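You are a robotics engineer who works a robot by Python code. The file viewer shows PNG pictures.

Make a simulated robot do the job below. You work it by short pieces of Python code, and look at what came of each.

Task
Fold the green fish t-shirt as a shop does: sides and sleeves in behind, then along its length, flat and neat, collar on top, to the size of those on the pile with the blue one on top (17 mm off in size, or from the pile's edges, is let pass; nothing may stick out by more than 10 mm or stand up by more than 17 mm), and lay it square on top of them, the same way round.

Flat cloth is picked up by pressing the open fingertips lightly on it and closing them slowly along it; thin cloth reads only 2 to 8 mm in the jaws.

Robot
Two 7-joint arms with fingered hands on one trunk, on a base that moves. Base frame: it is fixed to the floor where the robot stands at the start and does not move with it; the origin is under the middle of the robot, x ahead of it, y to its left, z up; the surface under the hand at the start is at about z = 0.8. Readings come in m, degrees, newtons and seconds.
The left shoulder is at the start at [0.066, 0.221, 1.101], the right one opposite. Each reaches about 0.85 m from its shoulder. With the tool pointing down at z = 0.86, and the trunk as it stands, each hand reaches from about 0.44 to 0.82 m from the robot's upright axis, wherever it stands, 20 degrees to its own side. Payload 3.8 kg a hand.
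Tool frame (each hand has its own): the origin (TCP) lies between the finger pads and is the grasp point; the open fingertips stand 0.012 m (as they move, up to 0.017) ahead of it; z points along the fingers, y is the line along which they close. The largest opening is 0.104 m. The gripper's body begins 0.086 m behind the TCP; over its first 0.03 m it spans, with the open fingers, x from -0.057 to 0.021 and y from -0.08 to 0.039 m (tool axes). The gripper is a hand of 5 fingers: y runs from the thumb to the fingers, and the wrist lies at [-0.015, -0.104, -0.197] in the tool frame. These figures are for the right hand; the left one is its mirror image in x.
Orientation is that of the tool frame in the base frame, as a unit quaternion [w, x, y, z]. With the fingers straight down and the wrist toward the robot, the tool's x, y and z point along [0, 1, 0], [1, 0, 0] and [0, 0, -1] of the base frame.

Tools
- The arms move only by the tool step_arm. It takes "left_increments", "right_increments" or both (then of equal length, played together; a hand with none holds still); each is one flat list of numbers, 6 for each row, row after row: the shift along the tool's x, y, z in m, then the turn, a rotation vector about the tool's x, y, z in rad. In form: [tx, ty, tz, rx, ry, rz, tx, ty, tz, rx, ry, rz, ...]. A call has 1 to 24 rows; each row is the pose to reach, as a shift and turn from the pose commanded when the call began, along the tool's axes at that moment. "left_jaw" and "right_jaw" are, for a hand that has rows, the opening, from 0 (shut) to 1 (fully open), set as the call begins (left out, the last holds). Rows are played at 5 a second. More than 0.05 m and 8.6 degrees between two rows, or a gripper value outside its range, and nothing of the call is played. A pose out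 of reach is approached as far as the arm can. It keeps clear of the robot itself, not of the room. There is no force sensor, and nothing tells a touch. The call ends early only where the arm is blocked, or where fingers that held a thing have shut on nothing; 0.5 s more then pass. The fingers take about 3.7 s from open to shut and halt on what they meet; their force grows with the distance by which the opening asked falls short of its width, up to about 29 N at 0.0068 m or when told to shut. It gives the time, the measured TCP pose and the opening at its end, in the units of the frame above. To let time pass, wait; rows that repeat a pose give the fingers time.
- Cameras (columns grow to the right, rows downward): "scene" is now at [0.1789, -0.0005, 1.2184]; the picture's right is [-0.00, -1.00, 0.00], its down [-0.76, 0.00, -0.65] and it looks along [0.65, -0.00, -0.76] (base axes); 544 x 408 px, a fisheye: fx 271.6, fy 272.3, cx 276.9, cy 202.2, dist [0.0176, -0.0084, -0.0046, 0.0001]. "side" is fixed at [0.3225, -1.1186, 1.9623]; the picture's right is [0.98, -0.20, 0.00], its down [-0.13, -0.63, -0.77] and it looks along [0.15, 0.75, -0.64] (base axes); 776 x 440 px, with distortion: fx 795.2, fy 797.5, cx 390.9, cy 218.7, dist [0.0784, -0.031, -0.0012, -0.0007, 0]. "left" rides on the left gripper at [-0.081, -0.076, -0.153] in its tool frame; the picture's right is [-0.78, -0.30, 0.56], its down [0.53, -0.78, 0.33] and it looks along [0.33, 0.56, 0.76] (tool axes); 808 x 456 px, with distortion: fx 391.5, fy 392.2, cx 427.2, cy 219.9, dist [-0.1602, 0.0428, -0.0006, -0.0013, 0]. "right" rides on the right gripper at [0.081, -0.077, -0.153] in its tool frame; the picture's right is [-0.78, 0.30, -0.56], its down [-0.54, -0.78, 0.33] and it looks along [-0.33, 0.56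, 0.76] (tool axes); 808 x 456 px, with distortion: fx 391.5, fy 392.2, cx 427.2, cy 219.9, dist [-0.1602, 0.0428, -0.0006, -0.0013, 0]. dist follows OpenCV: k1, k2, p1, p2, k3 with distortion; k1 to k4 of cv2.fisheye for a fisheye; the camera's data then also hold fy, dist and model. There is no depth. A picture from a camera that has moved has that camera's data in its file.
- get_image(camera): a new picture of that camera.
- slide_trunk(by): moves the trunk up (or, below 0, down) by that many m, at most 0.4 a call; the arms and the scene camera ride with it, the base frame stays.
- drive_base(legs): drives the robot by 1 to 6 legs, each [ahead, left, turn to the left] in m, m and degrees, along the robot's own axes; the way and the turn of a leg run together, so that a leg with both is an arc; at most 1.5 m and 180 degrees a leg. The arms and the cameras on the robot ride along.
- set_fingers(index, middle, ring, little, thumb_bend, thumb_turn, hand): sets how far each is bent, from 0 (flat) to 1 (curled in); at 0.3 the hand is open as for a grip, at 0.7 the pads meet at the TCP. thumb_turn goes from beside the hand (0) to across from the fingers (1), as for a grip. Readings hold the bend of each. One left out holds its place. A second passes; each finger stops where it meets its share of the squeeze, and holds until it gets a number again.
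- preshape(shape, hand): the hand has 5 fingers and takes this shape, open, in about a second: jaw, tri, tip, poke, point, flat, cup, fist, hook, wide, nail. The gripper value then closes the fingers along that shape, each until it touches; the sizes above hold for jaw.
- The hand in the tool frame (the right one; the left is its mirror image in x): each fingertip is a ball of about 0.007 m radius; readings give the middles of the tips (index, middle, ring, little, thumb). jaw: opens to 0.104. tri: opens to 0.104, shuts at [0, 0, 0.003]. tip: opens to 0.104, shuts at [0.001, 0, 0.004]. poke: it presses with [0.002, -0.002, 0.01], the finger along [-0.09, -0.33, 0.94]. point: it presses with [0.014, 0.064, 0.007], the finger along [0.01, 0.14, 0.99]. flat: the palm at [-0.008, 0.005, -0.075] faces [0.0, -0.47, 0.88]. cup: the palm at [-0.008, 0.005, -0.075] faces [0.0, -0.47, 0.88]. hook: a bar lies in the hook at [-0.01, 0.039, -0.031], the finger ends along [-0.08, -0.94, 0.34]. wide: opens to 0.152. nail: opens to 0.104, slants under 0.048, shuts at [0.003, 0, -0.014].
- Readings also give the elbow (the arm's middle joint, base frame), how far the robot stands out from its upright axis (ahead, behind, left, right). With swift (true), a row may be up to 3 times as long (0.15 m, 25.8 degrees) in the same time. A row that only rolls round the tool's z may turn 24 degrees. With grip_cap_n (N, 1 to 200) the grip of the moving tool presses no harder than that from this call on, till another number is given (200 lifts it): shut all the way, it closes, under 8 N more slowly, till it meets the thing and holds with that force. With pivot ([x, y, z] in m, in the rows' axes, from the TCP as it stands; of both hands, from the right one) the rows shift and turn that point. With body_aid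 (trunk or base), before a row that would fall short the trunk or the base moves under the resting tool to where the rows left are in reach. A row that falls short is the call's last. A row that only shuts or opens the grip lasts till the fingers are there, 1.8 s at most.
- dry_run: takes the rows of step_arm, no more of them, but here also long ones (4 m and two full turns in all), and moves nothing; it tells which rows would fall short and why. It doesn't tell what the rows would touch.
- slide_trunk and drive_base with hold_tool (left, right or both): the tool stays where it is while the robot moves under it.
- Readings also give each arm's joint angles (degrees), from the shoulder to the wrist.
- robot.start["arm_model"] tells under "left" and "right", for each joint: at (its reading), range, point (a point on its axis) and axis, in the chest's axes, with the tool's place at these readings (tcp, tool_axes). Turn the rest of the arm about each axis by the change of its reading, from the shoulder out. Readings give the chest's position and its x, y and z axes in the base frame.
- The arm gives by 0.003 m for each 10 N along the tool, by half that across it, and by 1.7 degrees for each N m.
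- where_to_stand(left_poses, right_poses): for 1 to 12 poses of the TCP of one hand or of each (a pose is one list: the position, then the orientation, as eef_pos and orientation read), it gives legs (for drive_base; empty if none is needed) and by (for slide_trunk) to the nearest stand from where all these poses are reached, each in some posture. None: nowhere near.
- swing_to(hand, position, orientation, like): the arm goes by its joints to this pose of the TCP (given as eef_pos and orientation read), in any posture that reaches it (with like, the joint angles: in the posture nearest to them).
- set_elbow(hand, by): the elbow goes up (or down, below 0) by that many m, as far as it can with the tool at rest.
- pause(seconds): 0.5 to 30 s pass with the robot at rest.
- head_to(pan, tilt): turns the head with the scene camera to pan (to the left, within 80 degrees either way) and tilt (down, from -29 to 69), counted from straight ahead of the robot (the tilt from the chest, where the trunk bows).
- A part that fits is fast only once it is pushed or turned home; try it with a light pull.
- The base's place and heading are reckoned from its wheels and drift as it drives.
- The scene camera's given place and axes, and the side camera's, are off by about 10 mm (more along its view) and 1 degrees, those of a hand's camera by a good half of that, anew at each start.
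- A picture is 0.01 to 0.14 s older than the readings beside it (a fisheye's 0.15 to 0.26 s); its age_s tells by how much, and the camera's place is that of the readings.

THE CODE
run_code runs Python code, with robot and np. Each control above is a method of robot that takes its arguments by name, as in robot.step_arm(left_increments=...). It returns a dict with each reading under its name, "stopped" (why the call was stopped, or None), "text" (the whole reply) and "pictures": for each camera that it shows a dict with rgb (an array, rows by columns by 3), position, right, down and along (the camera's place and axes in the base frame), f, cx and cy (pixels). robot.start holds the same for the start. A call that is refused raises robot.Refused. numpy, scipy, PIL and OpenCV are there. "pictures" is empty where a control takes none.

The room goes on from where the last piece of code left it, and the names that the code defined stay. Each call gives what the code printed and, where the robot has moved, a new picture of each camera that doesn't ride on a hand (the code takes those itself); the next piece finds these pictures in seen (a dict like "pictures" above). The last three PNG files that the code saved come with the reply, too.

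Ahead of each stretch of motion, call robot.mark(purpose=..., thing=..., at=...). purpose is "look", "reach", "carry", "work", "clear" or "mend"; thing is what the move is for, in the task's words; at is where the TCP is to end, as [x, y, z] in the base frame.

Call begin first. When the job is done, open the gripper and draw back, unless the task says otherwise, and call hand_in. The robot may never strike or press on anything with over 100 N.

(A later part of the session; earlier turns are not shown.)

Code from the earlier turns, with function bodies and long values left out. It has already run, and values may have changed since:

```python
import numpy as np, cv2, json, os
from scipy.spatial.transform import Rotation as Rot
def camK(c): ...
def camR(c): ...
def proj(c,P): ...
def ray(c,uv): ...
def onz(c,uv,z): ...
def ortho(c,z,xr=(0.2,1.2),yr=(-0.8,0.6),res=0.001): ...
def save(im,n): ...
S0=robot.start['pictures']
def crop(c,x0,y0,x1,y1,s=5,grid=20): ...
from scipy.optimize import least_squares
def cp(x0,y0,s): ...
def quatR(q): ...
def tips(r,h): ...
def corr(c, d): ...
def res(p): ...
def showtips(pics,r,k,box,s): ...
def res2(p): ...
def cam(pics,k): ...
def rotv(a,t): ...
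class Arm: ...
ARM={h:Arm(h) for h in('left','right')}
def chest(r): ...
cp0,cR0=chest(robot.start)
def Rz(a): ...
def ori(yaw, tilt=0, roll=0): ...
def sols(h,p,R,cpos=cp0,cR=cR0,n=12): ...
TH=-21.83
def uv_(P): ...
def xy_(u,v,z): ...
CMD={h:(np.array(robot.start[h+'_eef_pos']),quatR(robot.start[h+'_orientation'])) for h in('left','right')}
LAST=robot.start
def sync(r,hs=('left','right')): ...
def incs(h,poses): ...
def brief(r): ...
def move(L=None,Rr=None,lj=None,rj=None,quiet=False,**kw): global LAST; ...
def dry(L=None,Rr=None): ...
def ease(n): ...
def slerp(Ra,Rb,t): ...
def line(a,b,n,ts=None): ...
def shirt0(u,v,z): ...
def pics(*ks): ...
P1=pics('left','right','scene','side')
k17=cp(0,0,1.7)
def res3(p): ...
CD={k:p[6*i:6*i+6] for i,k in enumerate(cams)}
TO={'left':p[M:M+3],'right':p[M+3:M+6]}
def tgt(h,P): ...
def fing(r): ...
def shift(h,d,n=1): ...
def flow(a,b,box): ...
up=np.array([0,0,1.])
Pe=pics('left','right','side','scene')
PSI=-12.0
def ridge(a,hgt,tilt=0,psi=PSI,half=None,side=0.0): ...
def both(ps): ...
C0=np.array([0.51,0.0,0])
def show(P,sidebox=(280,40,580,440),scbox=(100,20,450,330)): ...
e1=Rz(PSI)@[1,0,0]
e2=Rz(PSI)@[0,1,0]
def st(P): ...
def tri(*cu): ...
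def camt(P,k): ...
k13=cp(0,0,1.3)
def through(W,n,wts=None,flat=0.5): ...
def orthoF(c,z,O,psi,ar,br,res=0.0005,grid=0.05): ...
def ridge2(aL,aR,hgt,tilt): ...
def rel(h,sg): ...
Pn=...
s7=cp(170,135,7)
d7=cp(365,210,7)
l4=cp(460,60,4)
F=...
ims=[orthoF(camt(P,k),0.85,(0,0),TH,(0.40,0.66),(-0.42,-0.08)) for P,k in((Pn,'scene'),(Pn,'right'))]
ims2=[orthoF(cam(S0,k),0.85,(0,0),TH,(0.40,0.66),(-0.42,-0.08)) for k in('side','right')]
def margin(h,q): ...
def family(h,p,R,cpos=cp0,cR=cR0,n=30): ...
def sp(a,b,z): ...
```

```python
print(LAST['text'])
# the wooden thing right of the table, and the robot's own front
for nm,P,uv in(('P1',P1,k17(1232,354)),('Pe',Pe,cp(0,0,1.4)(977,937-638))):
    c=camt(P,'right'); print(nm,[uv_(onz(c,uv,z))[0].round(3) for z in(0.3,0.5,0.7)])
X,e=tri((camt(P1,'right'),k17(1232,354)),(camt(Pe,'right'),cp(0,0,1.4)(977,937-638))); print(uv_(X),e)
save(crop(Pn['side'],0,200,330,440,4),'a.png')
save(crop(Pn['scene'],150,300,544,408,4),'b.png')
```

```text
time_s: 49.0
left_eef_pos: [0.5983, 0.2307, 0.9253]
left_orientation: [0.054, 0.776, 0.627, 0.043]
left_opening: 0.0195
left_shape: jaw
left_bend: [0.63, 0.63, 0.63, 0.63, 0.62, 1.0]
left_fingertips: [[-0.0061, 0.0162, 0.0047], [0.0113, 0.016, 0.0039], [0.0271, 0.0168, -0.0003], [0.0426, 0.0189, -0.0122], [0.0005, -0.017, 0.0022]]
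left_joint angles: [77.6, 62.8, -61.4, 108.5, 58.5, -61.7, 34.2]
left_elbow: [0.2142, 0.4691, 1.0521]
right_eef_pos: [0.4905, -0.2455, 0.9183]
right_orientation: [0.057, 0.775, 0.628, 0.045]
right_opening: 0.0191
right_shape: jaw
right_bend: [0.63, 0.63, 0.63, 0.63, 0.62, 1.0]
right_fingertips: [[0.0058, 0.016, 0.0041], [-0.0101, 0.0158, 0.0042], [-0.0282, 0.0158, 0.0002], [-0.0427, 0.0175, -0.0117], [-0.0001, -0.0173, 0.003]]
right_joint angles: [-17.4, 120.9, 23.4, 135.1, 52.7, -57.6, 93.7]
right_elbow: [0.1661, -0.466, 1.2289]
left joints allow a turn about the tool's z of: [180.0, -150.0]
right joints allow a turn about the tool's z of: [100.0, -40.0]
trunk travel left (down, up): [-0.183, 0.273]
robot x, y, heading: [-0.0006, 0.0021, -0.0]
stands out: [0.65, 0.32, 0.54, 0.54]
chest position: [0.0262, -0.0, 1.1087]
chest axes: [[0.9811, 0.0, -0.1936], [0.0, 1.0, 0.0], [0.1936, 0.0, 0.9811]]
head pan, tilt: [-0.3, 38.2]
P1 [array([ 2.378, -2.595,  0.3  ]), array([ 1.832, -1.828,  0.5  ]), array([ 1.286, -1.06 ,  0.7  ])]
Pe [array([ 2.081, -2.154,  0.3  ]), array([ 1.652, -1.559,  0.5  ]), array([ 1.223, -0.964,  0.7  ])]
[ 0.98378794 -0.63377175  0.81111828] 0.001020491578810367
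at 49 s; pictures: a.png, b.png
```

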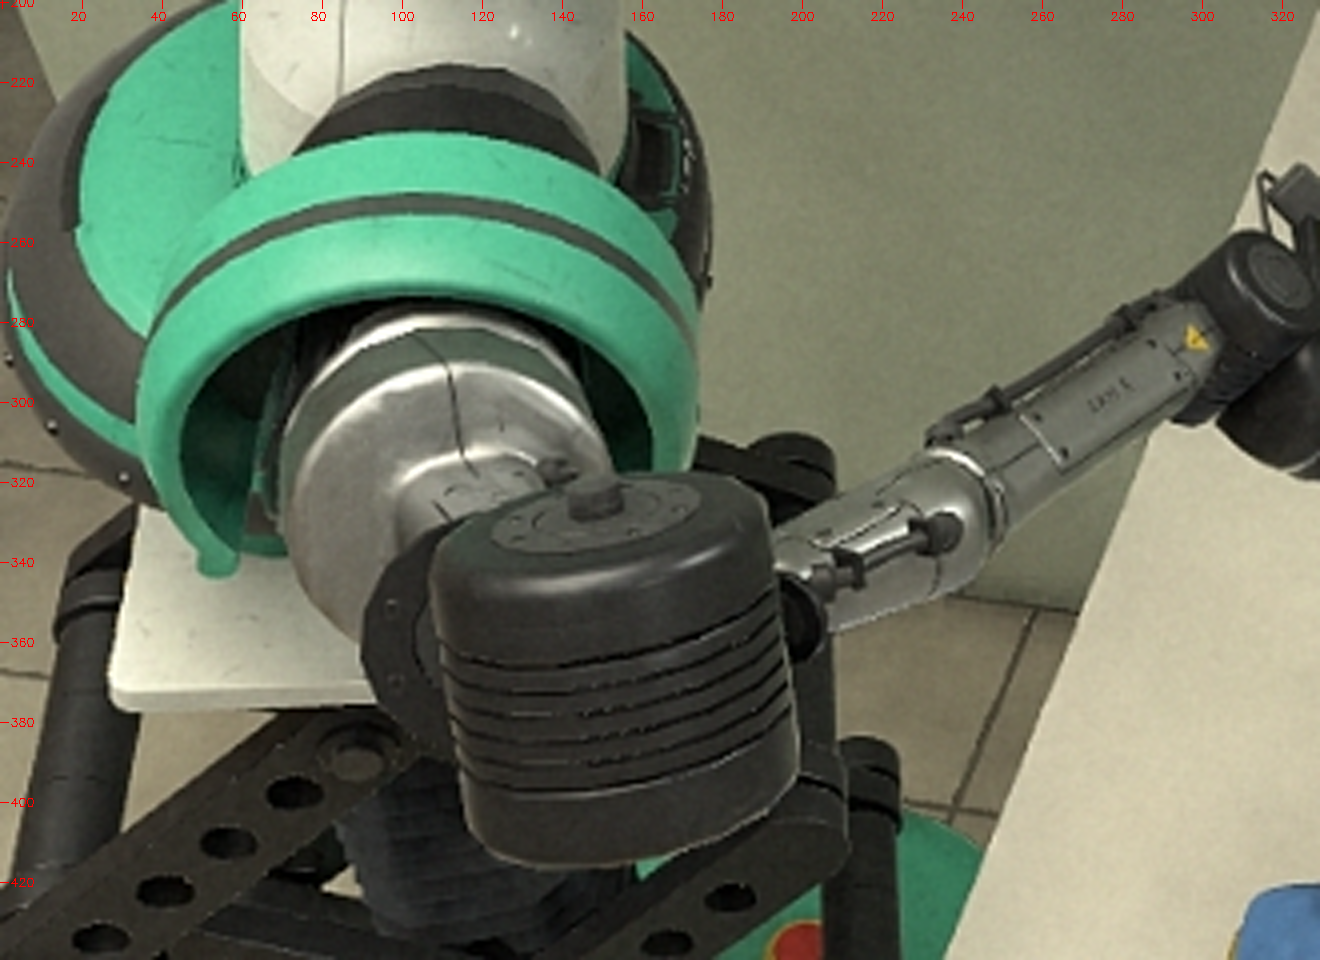

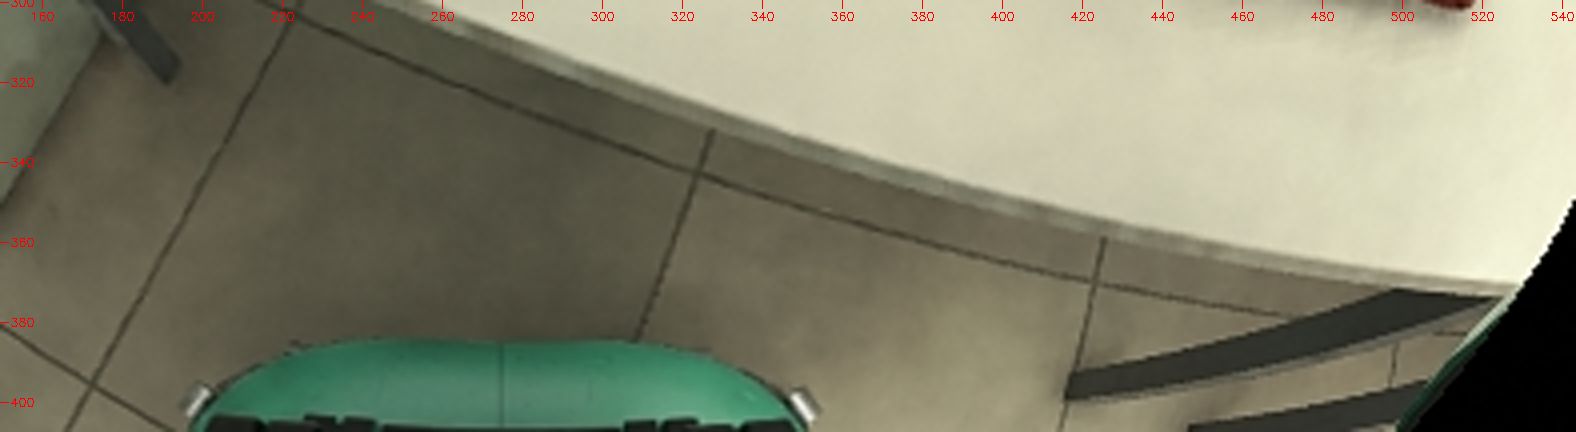

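```python
robot.mark(purpose='look',thing='pile with the blue t-shirt on top, and the way there',at=[float(x) for x in CMD['right'][0]])
r=robot.head_to(pan=-62,tilt=42); LAST=r
Po=pics('scene')
save(cv2.resize(Po['scene']['rgb'],None,fx=2.5,fy=2.5,interpolation=cv2.INTER_CUBIC),'a.png')
save(orthoF(camt(Po,'scene'),0.80,(0,0),TH,(-0.4,1.1),(-1.5,0.1),0.0015,0.1),'b.png')
print({k:v for k,v in Po['scene'].items() if k!='rgb'})
```

```text
{'position': array([ 0.1249, -0.0838,  1.2233]), 'right': array([-0.8668, -0.4684,  0.1711]), 'down': array([-0.4512,  0.5905, -0.6692]), 'along': array([ 0.2124, -0.6572, -0.7231]), 'f': 271.6, 'cx': 276.9, 'cy': 202.2, 'fy': 272.3, 'dist': array([ 0.0176, -0.0084, -0.0046,  0.0001]), 'model': 'fisheye', 'age_s': 0.182}
at 51 s; pictures: scene, side, a.png, b.png
```

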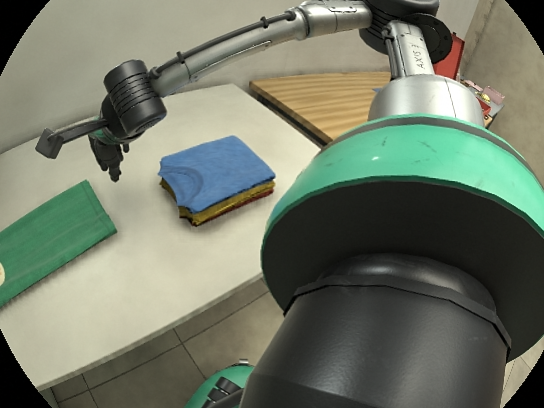

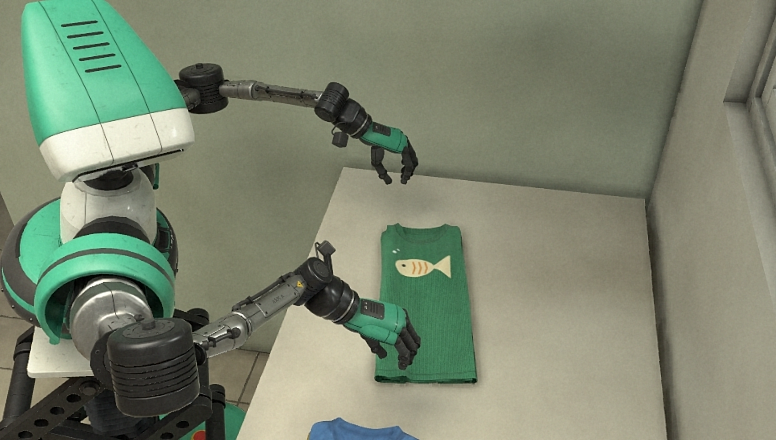

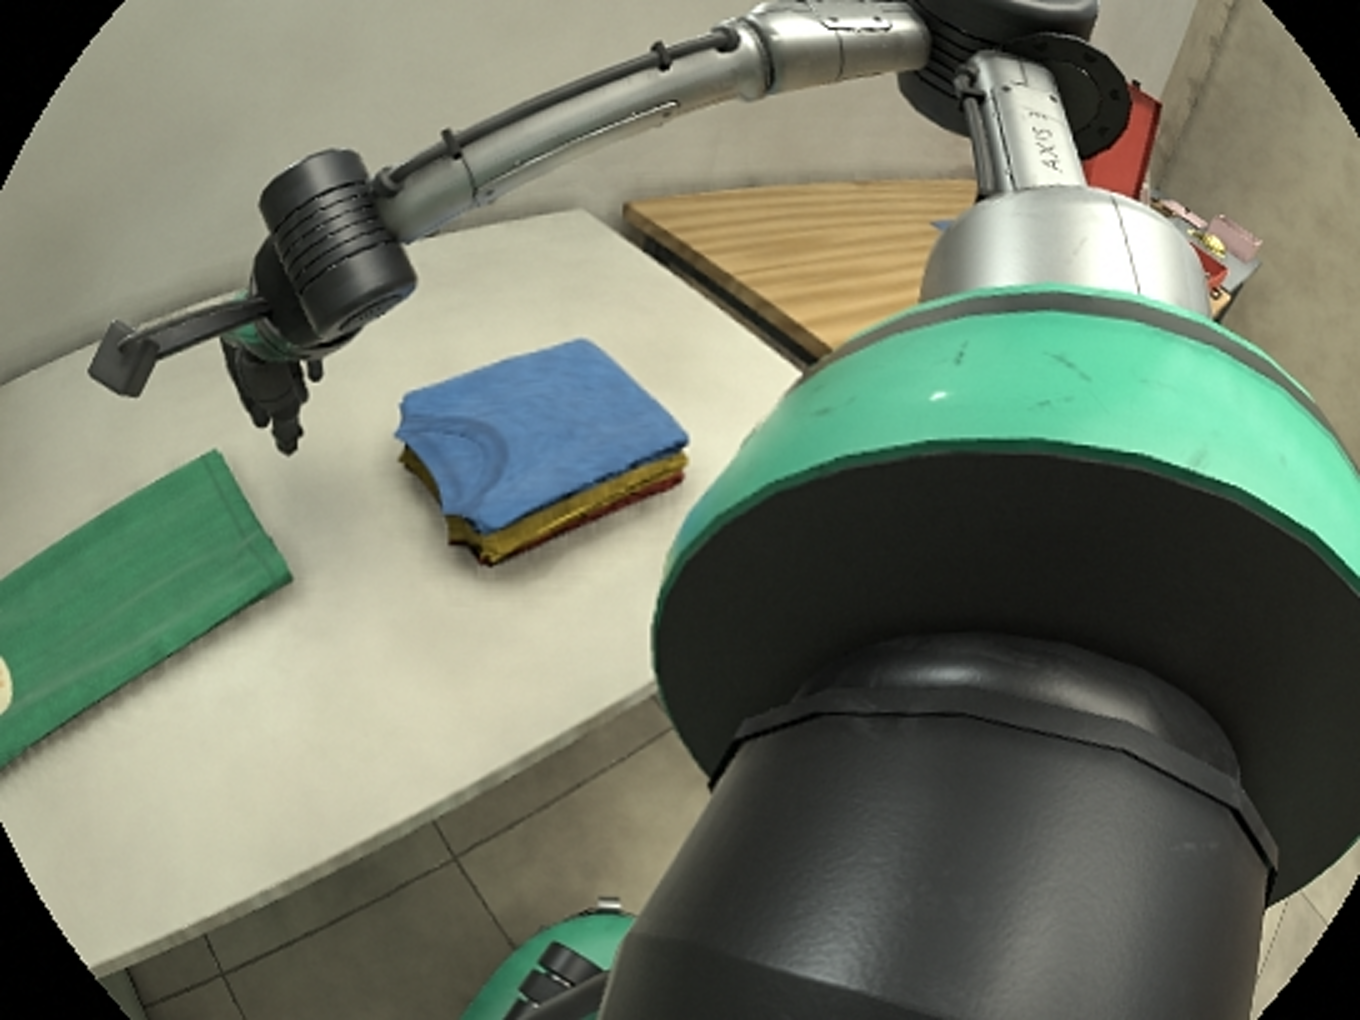

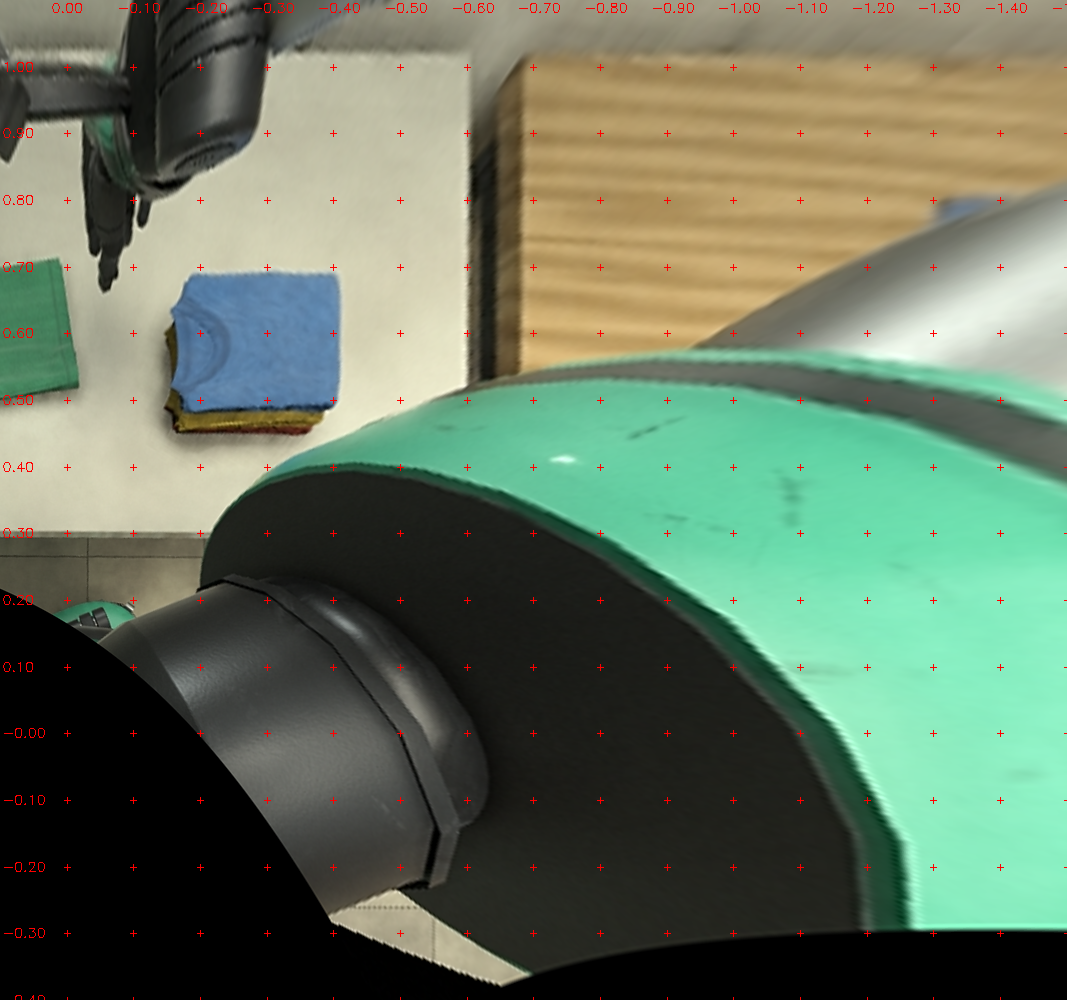

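```python
r=robot.head_to(pan=0,tilt=38); LAST=r
print('leg',uv_(onz(cam(S0,'scene'),(416,396),0)))
PS2=PSI
AN,AF,BM=0.029,0.160,-0.001
hL=(tgt('left',sp(AN,BM,0.875)),ori(PS2-90)); hR=(tgt('right',sp(AF,BM,0.875)),ori(PS2+90))
pL=line(CMD['left'],hL,19); pR=line(CMD['right'],hR,19)
dn=lambda g,z:[(np.r_[g[0][:2],z],g[1])]
r=dry(pL+dn(hL,0.816),pR+dn(hR,0.81))
```

```text
leg [[ 0.34621692 -0.52848797  0.        ]]
right hand would fall short: row 14, 15, 16, 17, 18, 19, 20 (row 14: joint 1, 2 at its end (1 is at the shoulder); short by 0.008 m and 2.0 degrees; another posture of the arm reaches the last pose; with body_aid the robot looks for a place from which the rows are in reach)
left fingertips at the last pose, as now bent (base frame): [[0.529, -0.019, 0.812], [0.546, -0.023, 0.812], [0.561, -0.027, 0.816], [0.575, -0.032, 0.828], [0.542, 0.012, 0.813]]
right fingertips at the last pose, as now bent (base frame): [[0.66, -0.019, 0.806], [0.677, -0.022, 0.806], [0.693, -0.026, 0.81], [0.708, -0.027, 0.822], [0.659, -0.052, 0.807]]
at 52 s; pictures: scene, side
```

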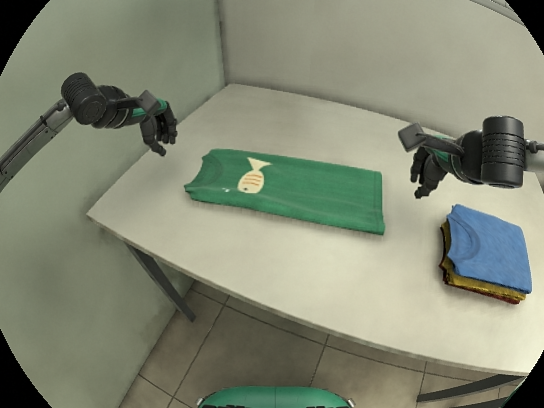

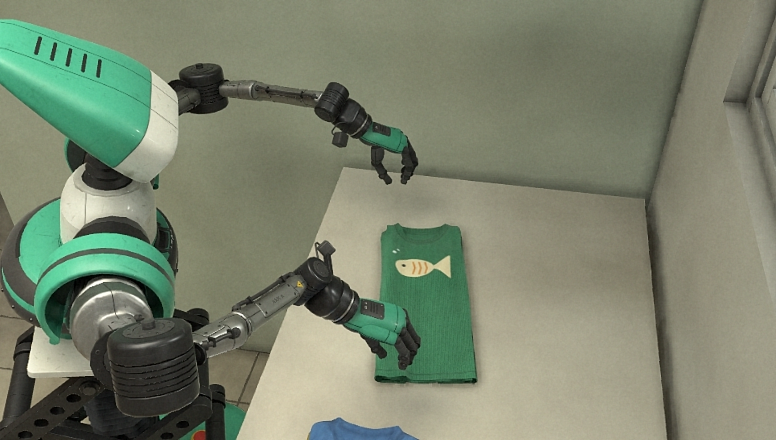

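```python
A=ARM['right']; qa=np.radians(LAST['right_joint angles'])
F_=family('right',hR[0],hR[1],n=60)
for f_ in F_[:8]: print(round(f_[0]),f_[1],f_[2])
qb=np.radians([f_[1] for f_ in F_ if f_[1][5]<0][0]); print(np.degrees(qb))
for t in np.linspace(0,1,11):
    p_,R_,Ps,_=A.fk(qa+(qb-qa)*t); print(round(t,1),uv_(cR0@p_+cp0).round(3),'wrist',uv_(cR0@Ps[5]+cp0).round(2),'elbow',uv_(cR0@Ps[3]+cp0).round(2))
# laying, robot square to the table at v=vr
for vr in(-0.24,-0.28):
  print('vr',vr)
  for v,z,t in((-0.14,1.10,0),(-0.14,1.10,25),(-0.22,1.0,35),(-0.29,0.92,45),(-0.34,0.875,45)):
    s=''
    for h,u_,R_ in(('left',0.459,ori(-90,-t)),('right',0.59,ori(90,t))):
        F2=[f_ for f_ in family(h,[u_,v-vr,z],R_,n=25)]
        F3=[f_ for f_ in F2 if f_[1][5]<0]
        s+=f' | {h} '+(f'{round(F3[0][0])} {F3[0][1]}' if F3 else 'none')
    print(v,z,t,s)
```

```text
39 [ 97.  16. -87.  44. -64.  65. 124.] [ 0.35 -0.27  1.08]
39 [ 97.  16. -88.  44. -63.  65. 123.] [ 0.35 -0.27  1.08]
39 [ 96.  16. -85.  44. -66.  66. 124.] [ 0.35 -0.27  1.08]
38 [ 94.  15. -80.  44. 109. -68. -55.] [ 0.35 -0.27  1.07]
38 [ 90.  15. -71.  45. 100. -71. -55.] [ 0.35 -0.27  1.06]
37 [ 89.  14. -67.  44.  97. -72. -54.] [ 0.35 -0.27  1.05]
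37 [ 88.  14. -64.  44.  94. -73. -54.] [ 0.35 -0.26  1.05]
36 [ 86.  13. -59.  44.  89. -75. -54.] [ 0.35 -0.26  1.04]
[ 94.  15. -80.  44. 109. -68. -55.]
0.0 [ 0.546 -0.045  0.918] wrist [ 0.42 -0.08  1.1 ] elbow [ 0.33 -0.37  1.23]
0.1 [ 0.602 -0.127  0.93 ] wrist [ 0.48 -0.15  1.12] elbow [ 0.3  -0.41  1.2 ]
0.2 [ 0.628 -0.19   0.915] wrist [ 0.52 -0.21  1.11] elbow [ 0.28 -0.43  1.15]
0.3 [ 0.637 -0.218  0.879] wrist [ 0.55 -0.25  1.08] elbow [ 0.28 -0.44  1.1 ]
0.4 [ 0.641 -0.204  0.835] wrist [ 0.58 -0.27  1.04] elbow [ 0.29 -0.43  1.04]
0.5 [ 0.642 -0.154  0.798] wrist [ 0.61 -0.25  1.  ] elbow [ 0.32 -0.4   1.  ]
0.6 [ 0.641 -0.08   0.777] wrist [ 0.64 -0.2   0.97] elbow [ 0.35 -0.35  0.98]
0.7 [0.637 0.004 0.776] wrist [ 0.66 -0.12  0.96] elbow [ 0.38 -0.3   0.98]
0.8 [0.631 0.085 0.793] wrist [ 0.67 -0.04  0.97] elbow [ 0.41 -0.24  0.99]
0.9 [0.627 0.156 0.824] wrist [0.67 0.04 1.01] elbow [ 0.43 -0.18  1.02]
1.0 [0.627 0.214 0.87 ] wrist [0.66 0.12 1.07] elbow [ 0.43 -0.12  1.07]
vr -0.24
-0.14 1.1 0  | left 17 [ 93.  40. -46.  98. 109. -98. -27.] | right 17 [114.  -6. -65.  31. 105. -89. -48.]
-0.14 1.1 25  | left 27 [ 142.   34. -105.   91.  130.  -88.  -35.] | right 31 [ 95.   8. -49.  57. 106. -75. -45.]
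-0.22 1.0 35  | left 35 [ 135.   16. -111.   89.  124.  -80.  -26.] | right 39 [ 81.  27. -55.  70. 125. -65. -62.]
-0.29 0.92 45  | left 1 [ 147.  -22. -144.   74.  161.  -65.  -40.] | right 25 [ 69.  34. -53.  66. 139. -69. -83.]
-0.34 0.875 45  | left 12 [ 98. -11. -89.  62.  84. -98. -18.] | right 32 [ 57.  26. -29.  58. 120. -83. -84.]
vr -0.28
-0.14 1.1 0  | left 25 [ 137.   54. -103.   98.  139.  -78.  -46.] | right none
-0.14 1.1 25  | left 8 [-51. 139.  91.  93. 120. -98. -33.] | right 26 [ 98.   3. -51.  51. 106. -73. -46.]
-0.22 1.0 35  | left 19 [115.  26. -87.  94. 104. -96. -21.] | right 41 [ 76.  18. -44.  69. 110. -68. -57.]
-0.29 0.92 45  | left 28 [ 124.    5. -111.   82.  113.  -83.  -19.] | right 42 [ 60.  22. -34.  66. 117. -73. -75.]
-0.34 0.875 45  | left 10 [  90.   -3.  -79.   72.   74. -105.  -17.] | right 17 [ 52.   3.   5.  61.  82. -98. -79.]
at 52 s; pictures: none, as the robot has not moved
```

```python
def swingpath(qa,qb):
    out=[]
    for t in np.linspace(0,1,21):
        p_,R_,Ps,_=A.fk(qa+(qb-qa)*t); out.append(uv_(cR0@p_+cp0))
    return np.array(out)
for P,yw in(([0.58,-0.17,0.98],40),([0.58,-0.17,1.03],40),([0.60,-0.12,1.0],60),([0.55,-0.2,1.0],30),([0.62,-0.1,1.03],60),([0.62,-0.08,0.98],70)):
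    F_=[f_ for f_ in family('right',P,ori(yw),n=50) if f_[1][5]<0 and f_[1][1]<90 and f_[1][4]>0]
    best=[]
    for f_ in F_:
        S_=swingpath(qa,np.radians(f_[1])); best.append((round(S_[:,2].min(),3),round(f_[0]),f_[1],S_[S_[:,2].argmin()].round(2),round(S_[:,1].min(),2)))
    best.sort(key=lambda x:-x[0]); print(P,yw)
    for b in best[:1]+[b for b in best if b[1]>30][:2]: print('   ',b)
```

```text
[0.58, -0.17, 0.98] 40
    (np.float64(0.918), 46, array([ 95.,  54., -70.,  98.,  87., -69.,   3.]), array([ 0.55, -0.05,  0.92]), np.float64(-0.17))
    (np.float64(0.918), 46, array([ 95.,  54., -70.,  98.,  87., -69.,   3.]), array([ 0.55, -0.05,  0.92]), np.float64(-0.17))
    (np.float64(0.918), 46, array([102.,  55., -78.,  98.,  90., -65.,   3.]), array([ 0.55, -0.05,  0.92]), np.float64(-0.17))
[0.58, -0.17, 1.03] 40
    (np.float64(0.918), 41, array([ 129.,   53., -105.,   95.,  107.,  -59.,    1.]), array([ 0.55, -0.05,  0.92]), np.float64(-0.16))
    (np.float64(0.918), 41, array([ 129.,   53., -105.,   95.,  107.,  -59.,    1.]), array([ 0.55, -0.05,  0.92]), np.float64(-0.16))
    (np.float64(0.918), 41, array([100.,  52., -68.,  95.,  89., -74.,   3.]), array([ 0.55, -0.05,  0.92]), np.float64(-0.17))
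[0.6, -0.12, 1.0] 60
    (np.float64(0.918), 32, array([ 86.,  36., -50.,  83.,  85., -83., -20.]), array([ 0.55, -0.05,  0.92]), np.float64(-0.19))
    (np.float64(0.918), 32, array([ 86.,  36., -50.,  83.,  85., -83., -20.]), array([ 0.55, -0.05,  0.92]), np.float64(-0.19))
[0.55, -0.2, 1.0] 30
    (np.float64(0.918), 36, array([ 129.,   63., -107.,  108.,   95.,  -58.,   16.]), array([ 0.55, -0.05,  0.92]), np.float64(-0.16))
    (np.float64(0.918), 36, array([ 129.,   63., -107.,  108.,   95.,  -58.,   16.]), array([ 0.55, -0.05,  0.92]), np.float64(-0.16))
    (np.float64(0.918), 33, array([ 78.,  56., -45., 108.,  75., -82.,  13.]), array([ 0.55, -0.05,  0.92]), np.float64(-0.16))
[0.62, -0.1, 1.03] 60
    (np.float64(0.918), 33, array([ 95.,  32., -57.,  74.,  89., -82., -21.]), array([ 0.55, -0.05,  0.92]), np.float64(-0.2))
    (np.float64(0.918), 33, array([ 95.,  32., -57.,  74.,  89., -82., -21.]), array([ 0.55, -0.05,  0.92]), np.float64(-0.2))
    (np.float64(0.91), 44, array([109.,  36., -80.,  74., 105., -71., -22.]), array([ 0.64, -0.11,  0.91]), np.float64(-0.18))
[0.62, -0.08, 0.98] 70
    (np.float64(0.898), 12, array([  74.,    8.,  -17.,   71.,   54., -103.,  -39.]), array([ 0.68, -0.11,  0.9 ]), np.float64(-0.24))
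    (np.float64(0.89), 31, array([ 86.,  26., -50.,  71.,  85., -84., -32.]), array([ 0.66, -0.09,  0.89]), np.float64(-0.2))
    (np.float64(0.889), 33, array([ 88.,  28., -54.,  71.,  88., -82., -32.]), array([ 0.65, -0.09,  0.89]), np.float64(-0.2))
at 52 s; pictures: none, as the robot has not moved
```

```python
def Rq(R_):
    q=Rot.from_matrix(R_).as_quat(); return [float(q[3]),float(q[0]),float(q[1]),float(q[2])]
robot.mark(purpose='reach',thing='green fish t-shirt, both edges at half its length',at=[float(x) for x in sp(AF,BM,0.812)])
r=robot.swing_to(hand='right',position=[0.59,-0.16,0.98],orientation=Rq(ori(42)),like=[96,50,-70,94,88,-70,0]); LAST=r
CMD['right']=(np.array([0.59,-0.16,0.98]),ori(42)); brief(r)
Pp=pics('right')
pL=line(CMD['left'],hL,18); pR=line(CMD['right'],hR,18)
r=dry(pL+dn(hL,0.816),pR+dn(hR,0.81))
save(cv2.resize(Pp['right']['rgb'],None,fx=1.5,fy=1.5,interpolation=cv2.INTER_CUBIC),'a.png')
```

```text
t 56.2 stopped None
left uvz [0.4696 0.4366 0.9252] err [-0.6  0.5  0.4] [-0.1  0.  -0.1] open 0.0195 elbow [0.024 0.515 1.054] q [78.3, 63.0, -62.3, 108.5, 58.6, -61.3, 34.5]
right uvz [0.6068 0.071  0.9797] err [-0.3  0.3 -0.3] [0.  0.1 0.1] open 0.0191 elbow [ 0.411 -0.299  1.082] q [92.4, 50.7, -66.3, 94.8, 85.7, -70.4, 0.2]
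every row is in reach
left fingertips at the last pose, as now bent (base frame): [[0.529, -0.019, 0.812], [0.546, -0.023, 0.812], [0.561, -0.027, 0.816], [0.575, -0.032, 0.828], [0.542, 0.012, 0.813]]
right fingertips at the last pose, as now bent (base frame): [[0.66, -0.019, 0.806], [0.677, -0.022, 0.806], [0.694, -0.026, 0.81], [0.709, -0.027, 0.822], [0.659, -0.052, 0.807]]
at 56 s; pictures: scene, side, a.png
```

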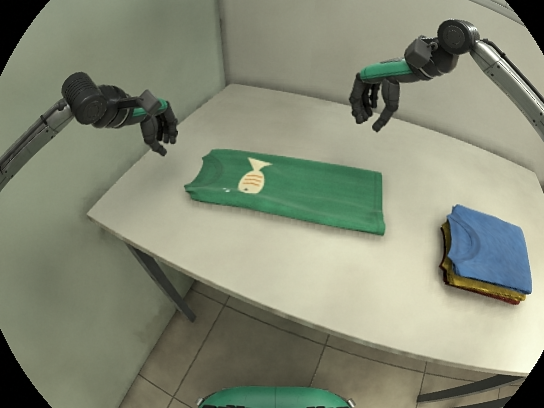

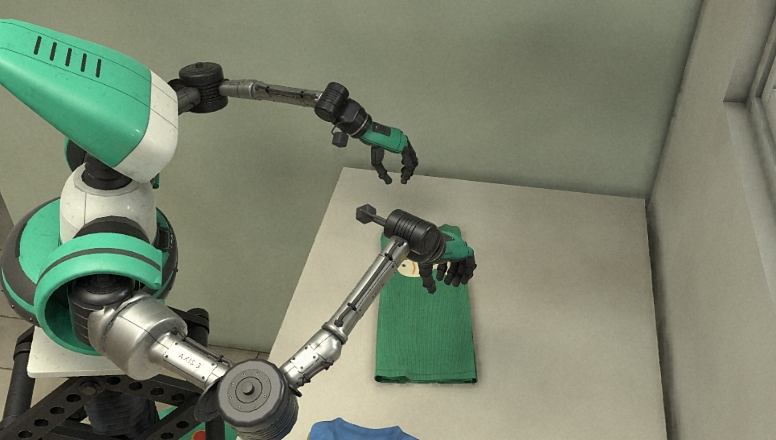

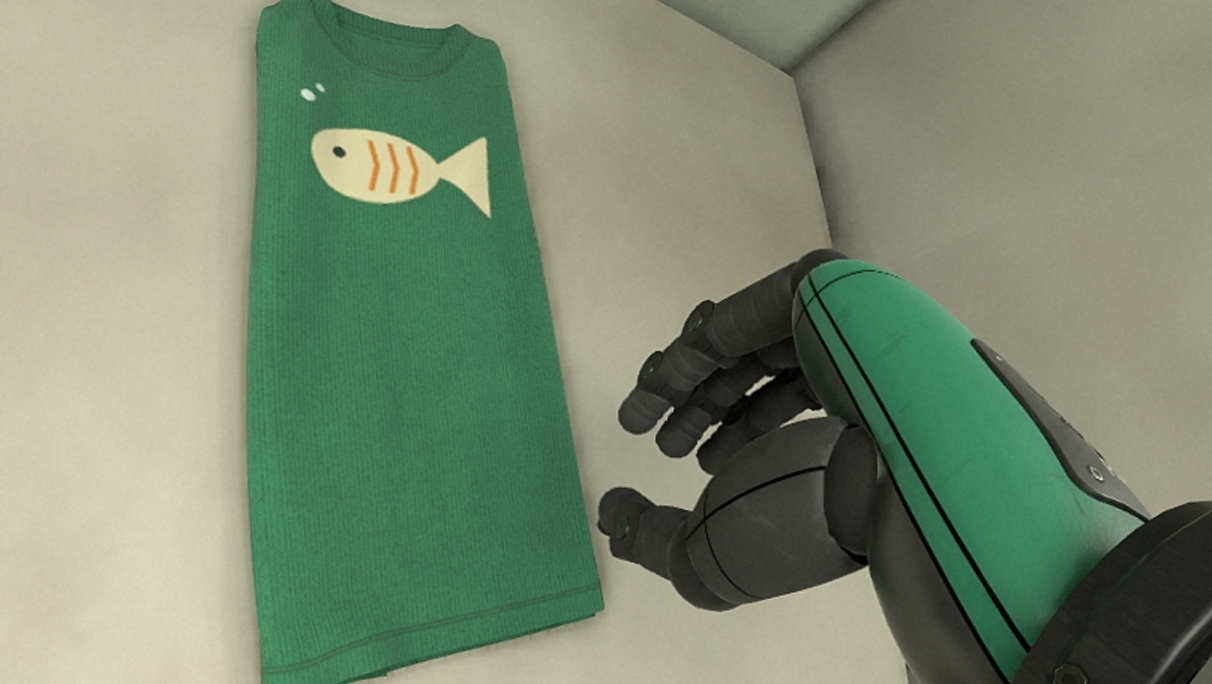

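```python
r=move(pL,pR,0.5,0.5); fing(r)
Pq=pics('left','right','side','scene'); Rq_=r
save(cv2.resize(Pq['left']['rgb'],None,fx=1.7,fy=1.7,interpolation=cv2.INTER_CUBIC),'a.png')
save(cv2.resize(Pq['right']['rgb'],None,fx=1.7,fy=1.7,interpolation=cv2.INTER_CUBIC),'b.png')
save(np.vstack([orthoF(camt(Pq,k),0.811,C0,PSI,(-0.04,0.24),(-0.3,0.3)) for k in('left','right')]),'c.png')
```

```text
t 60.2 stopped None
left uvz [0.5016 0.1957 0.8779] err [-0.2  0.5  0.5] [ 0.1 -0.1  0.2] open 0.0515 elbow [0.193 0.417 1.028] q [83.4, 23.9, -67.6, 76.3, 100.3, -78.1, -54.9]
right uvz [0.6285 0.2136 0.8725] err [ 0.   0.4 -0.3] [ 0.1 -0.1  0.1] open 0.0512 elbow [ 0.424 -0.115  1.05 ] q [88.6, 13.9, -65.9, 44.7, 95.8, -72.5, -54.4]
left [0.5, 0.5, 0.5, 0.5, 0.5, 1.0] [[-6.1, 32.6, 4.2], [11.7, 32.9, 3.5], [27.2, 34.2, -0.5], [42.4, 36.2, -12.4], [-0.1, -34.5, 4.4]] tipz [0.8666 0.8673 0.8714 0.8833 0.8666]
right [0.5, 0.5, 0.5, 0.5, 0.5, 1.0] [[4.9, 33.5, 4.0], [-10.2, 32.6, 3.6], [-27.4, 33.7, 0.7], [-42.3, 35.7, -12.7], [0.4, -33.8, 3.2]] tipz [0.8616 0.862  0.8649 0.8784 0.8622]
at 60 s; pictures: scene, side, a.png, b.png, c.png
```

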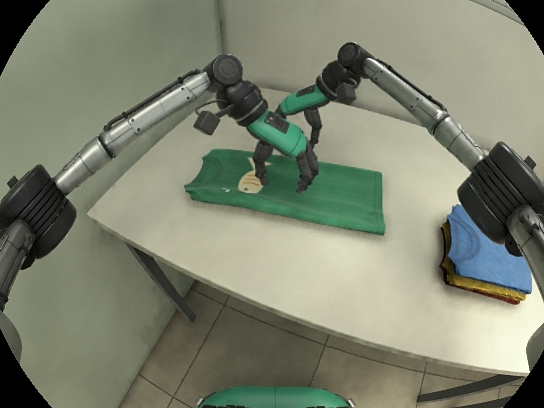

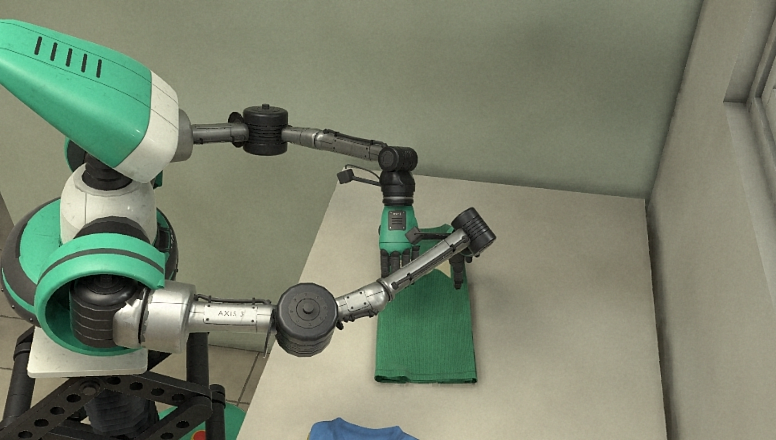

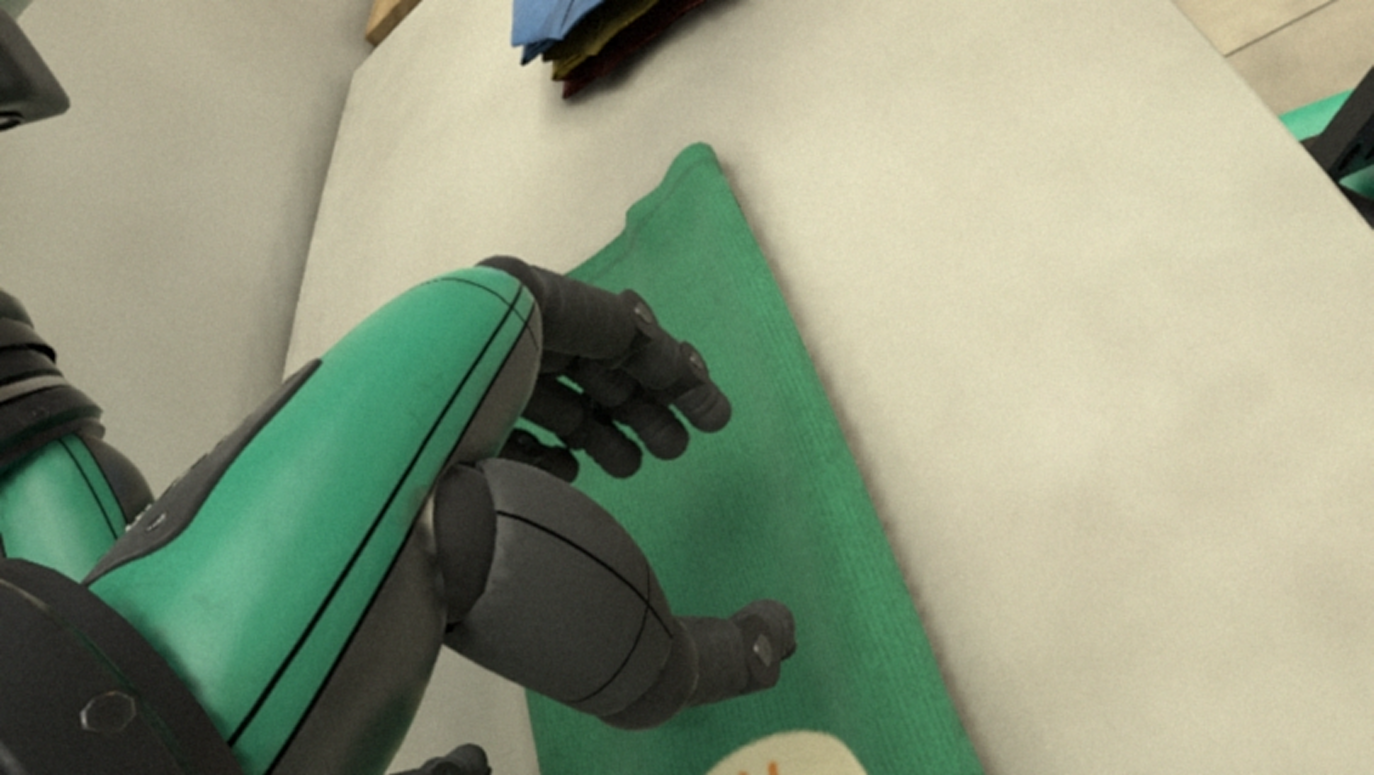

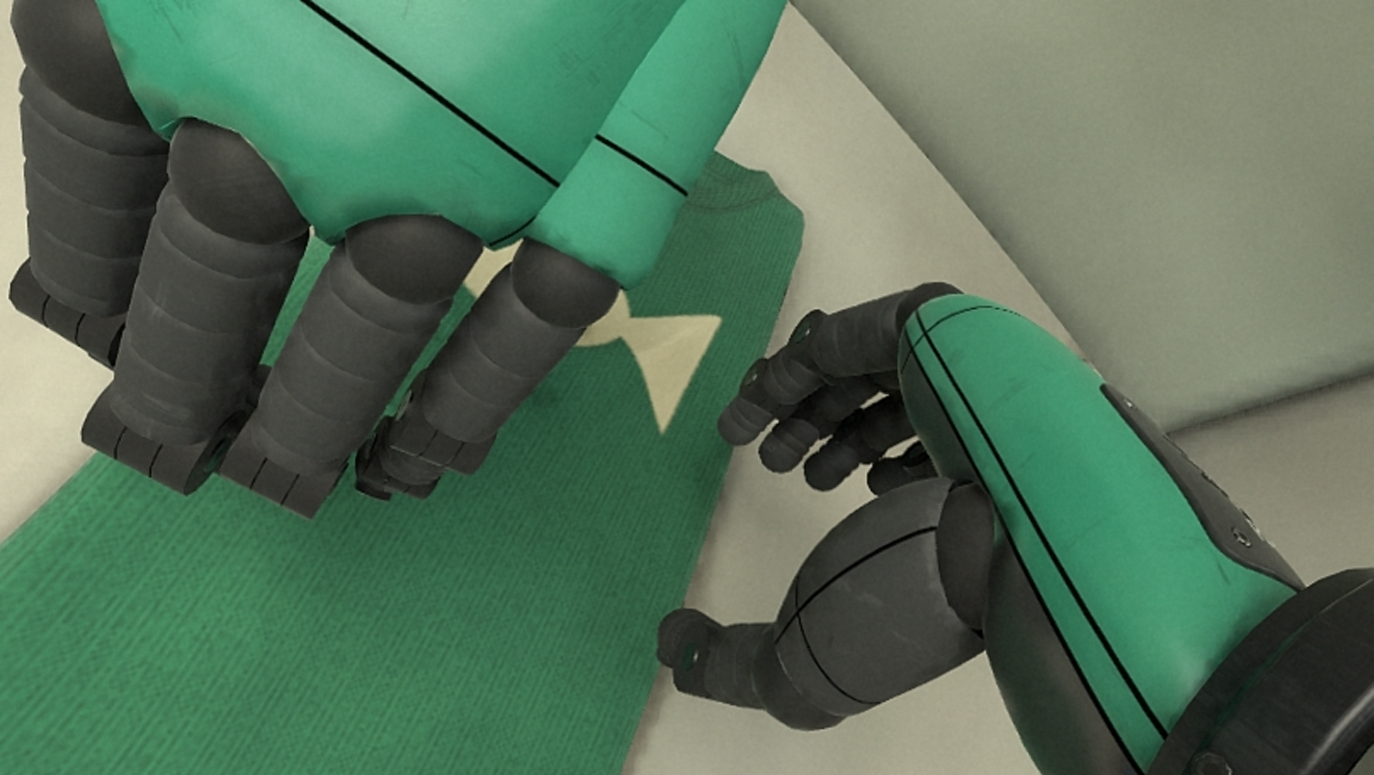

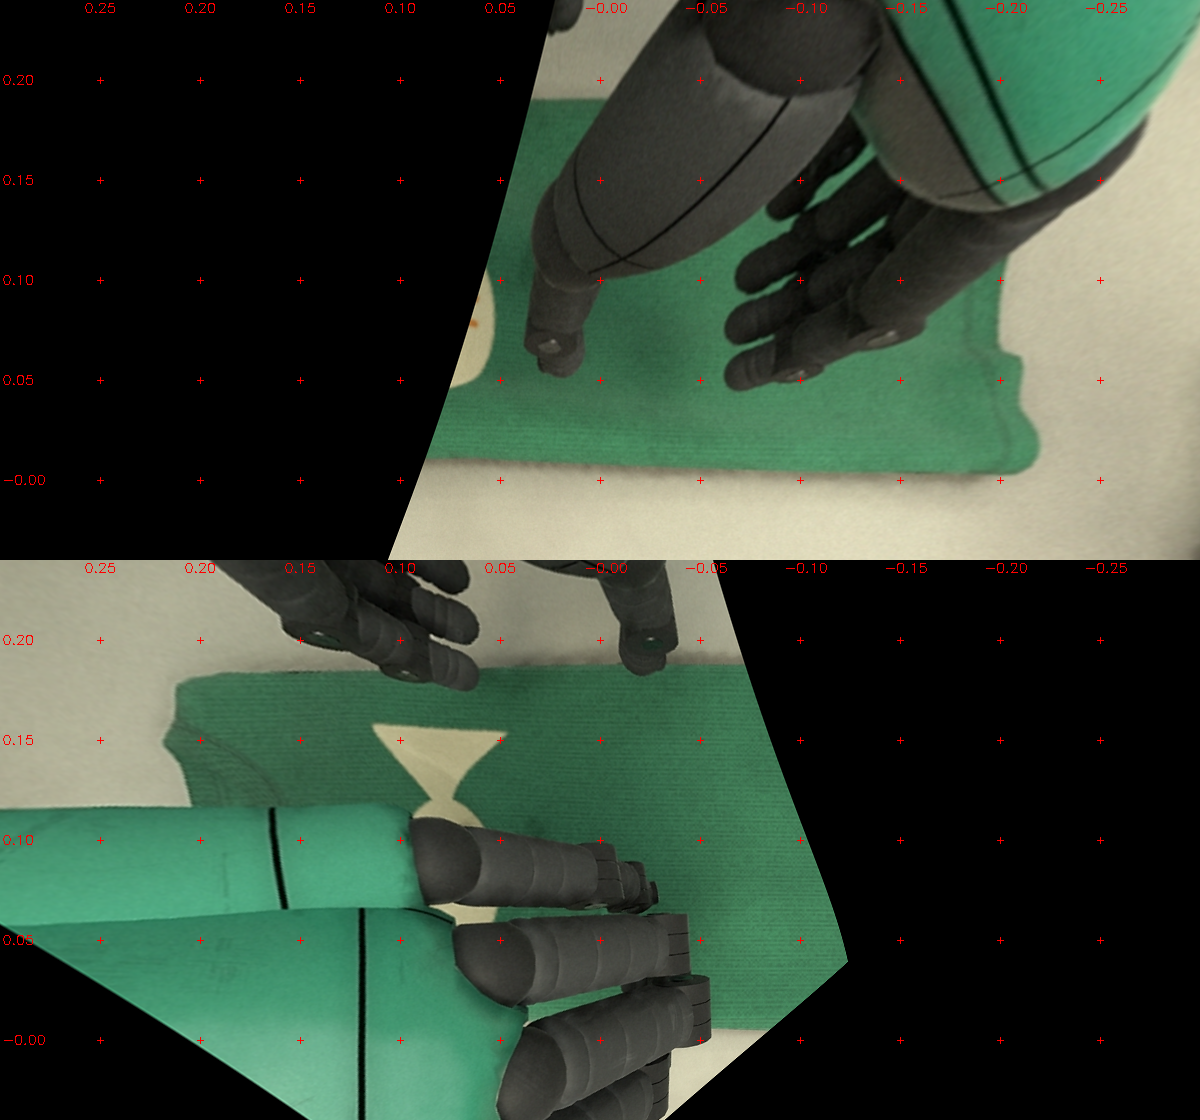

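```python
K3={}
for n,(a,b,c) in F.items(): K3[n]=tri((camt(Pn,'scene'),a),(camt(Pn,'side'),b),(camt(Pn,'left'),c))[0]
ob={'t1':k17(721,316),'t2':k17(662,434),'colF':k17(768,171),'shF':k17(804,213)}
def rs(p):
    c=corr(Pq['right'],CD['right']+np.r_[0,0,0,p[3:]]); c['position']=c['position']+p[:3]
    return np.r_[np.concatenate([(proj(c,K3[n])-uv)/1.2 for n,uv in ob.items()]),p[:3]/0.003,p[3:]/np.radians(0.25)]
f_=least_squares(rs,np.zeros(6)); print(f_.cost,f_.x[:3]*1e3,[f_.x[:3]@e1,f_.x[:3]@e2],TO['right']*1e3)
TOr2=f_.x[:3]
# the fish's lower edge as the left camera and the earlier pictures see it
im=np.hstack([orthoF(camt(P,k),0.811,C0,PSI,(0.0,0.2),(0.0,0.13),0.0003,0.01)[:, :] for P,k in((Pq,'left'),(Pn,'left'),(Pp,'right'))])
save(im,'a.png')
Rq_=LAST
save(np.hstack([showtips(Pq,Rq_,'scene',(235,100,335,210),7)]),'b.png')
```

```text
4.0841855409707 [2.56539247 4.95210063 2.46315652] [np.float64(0.001479732870073652), np.float64(0.005377260436872776)] [3.43754631 1.54707575 2.20016678]
at 60 s; pictures: a.png, b.png
```

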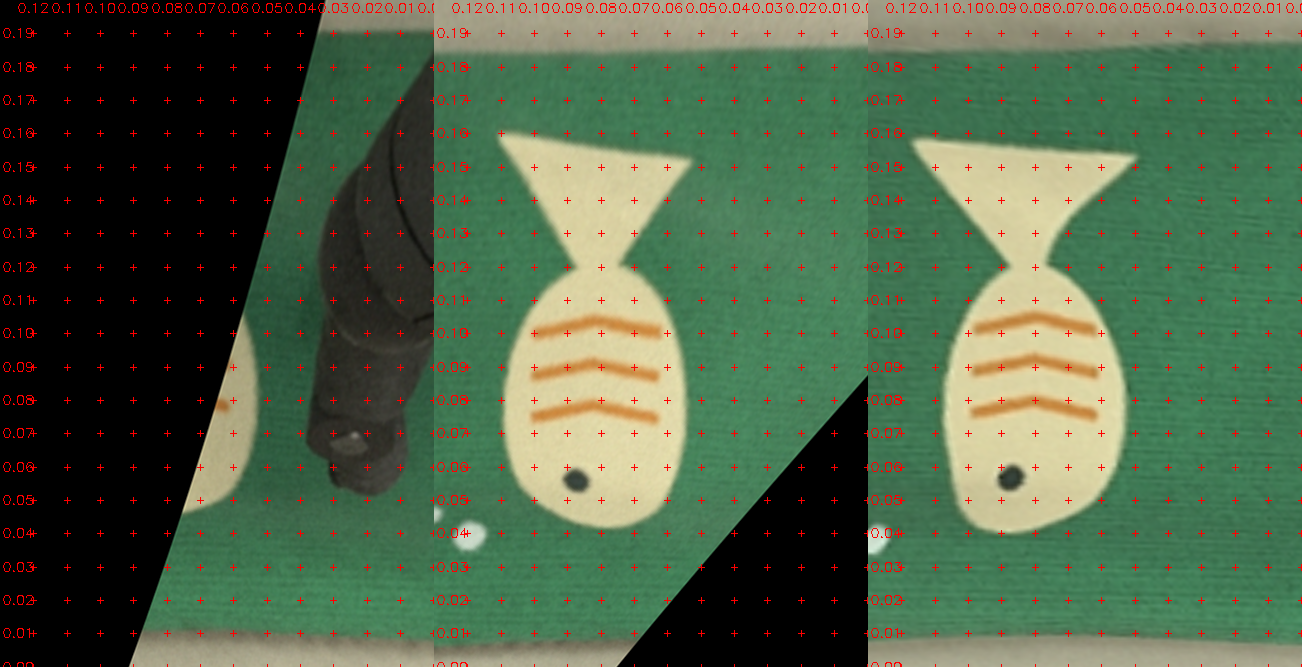

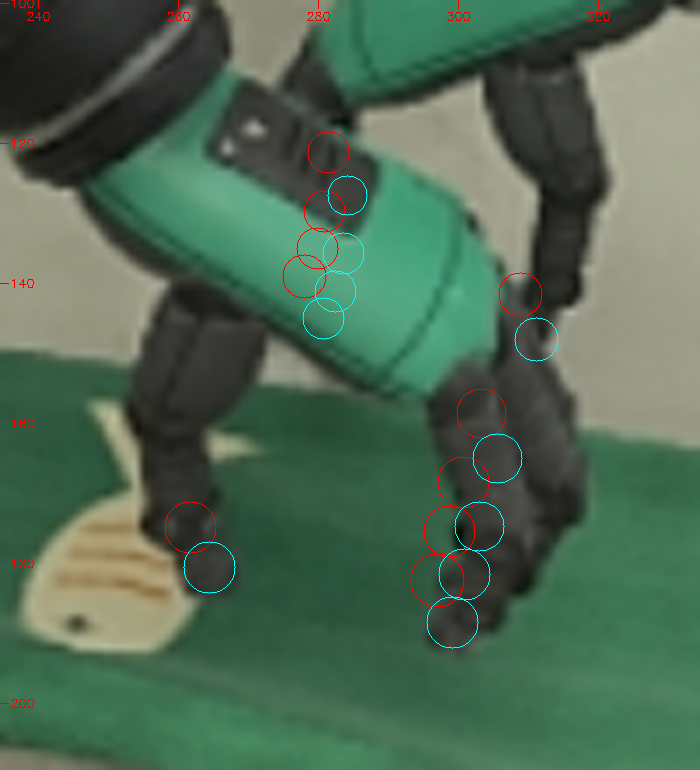

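```python
TO0={k:v.copy() for k,v in TO.items()}
TO['right']=TOr2.copy(); TO['left']=-0.002*e1+0.0*e2-0.002*up
aL=tgt('left',sp(AN,BM,0)); aL[2]=0.8165; aR=tgt('right',sp(AF,BM,0)); aR[2]=0.811
ts=np.array([0.12,0.35,0.6,0.78,0.89,0.95,0.985,1.0])
r=move(line(CMD['left'],(aL,hL[1]),8,ts),line(CMD['right'],(aR,hR[1]),8,ts)); fing(r)
Pr=pics('left','right')
save(np.hstack([crop(Pr['left'],300,130,600,450,3),crop(Pr['right'],260,130,560,450,3)]),'a.png')
```

```text
t 62.2 stopped None
left uvz [0.5035 0.1944 0.8178] err [-0.4  0.6  1.3] [-0.  -0.2  0.3] open 0.0515 elbow [0.189 0.407 1.002] q [78.1, 22.7, -68.9, 73.4, 97.4, -74.1, -59.3]
right uvz [0.6309 0.2109 0.8111] err [0.4 0.4 0.1] [-0.  -0.1  0.1] open 0.0512 elbow [ 0.418 -0.108  1.029] q [84.5, 12.1, -68.1, 39.5, 97.3, -67.8, -60.3]
left [0.5, 0.5, 0.5, 0.5, 0.5, 1.0] [[-6.1, 32.6, 4.2], [11.7, 32.9, 3.5], [27.2, 34.2, -0.5], [42.4, 36.2, -12.4], [-0.1, -34.5, 4.4]] tipz [0.8066 0.8073 0.8114 0.8234 0.8064]
right [0.5, 0.51, 0.5, 0.5, 0.5, 1.0] [[4.9, 33.5, 4.0], [-10.2, 32.6, 3.6], [-27.4, 33.7, 0.7], [-42.3, 35.7, -12.7], [0.4, -33.8, 3.2]] tipz [0.8001 0.8005 0.8035 0.8169 0.8009]
at 62 s; pictures: scene, side, a.png
```

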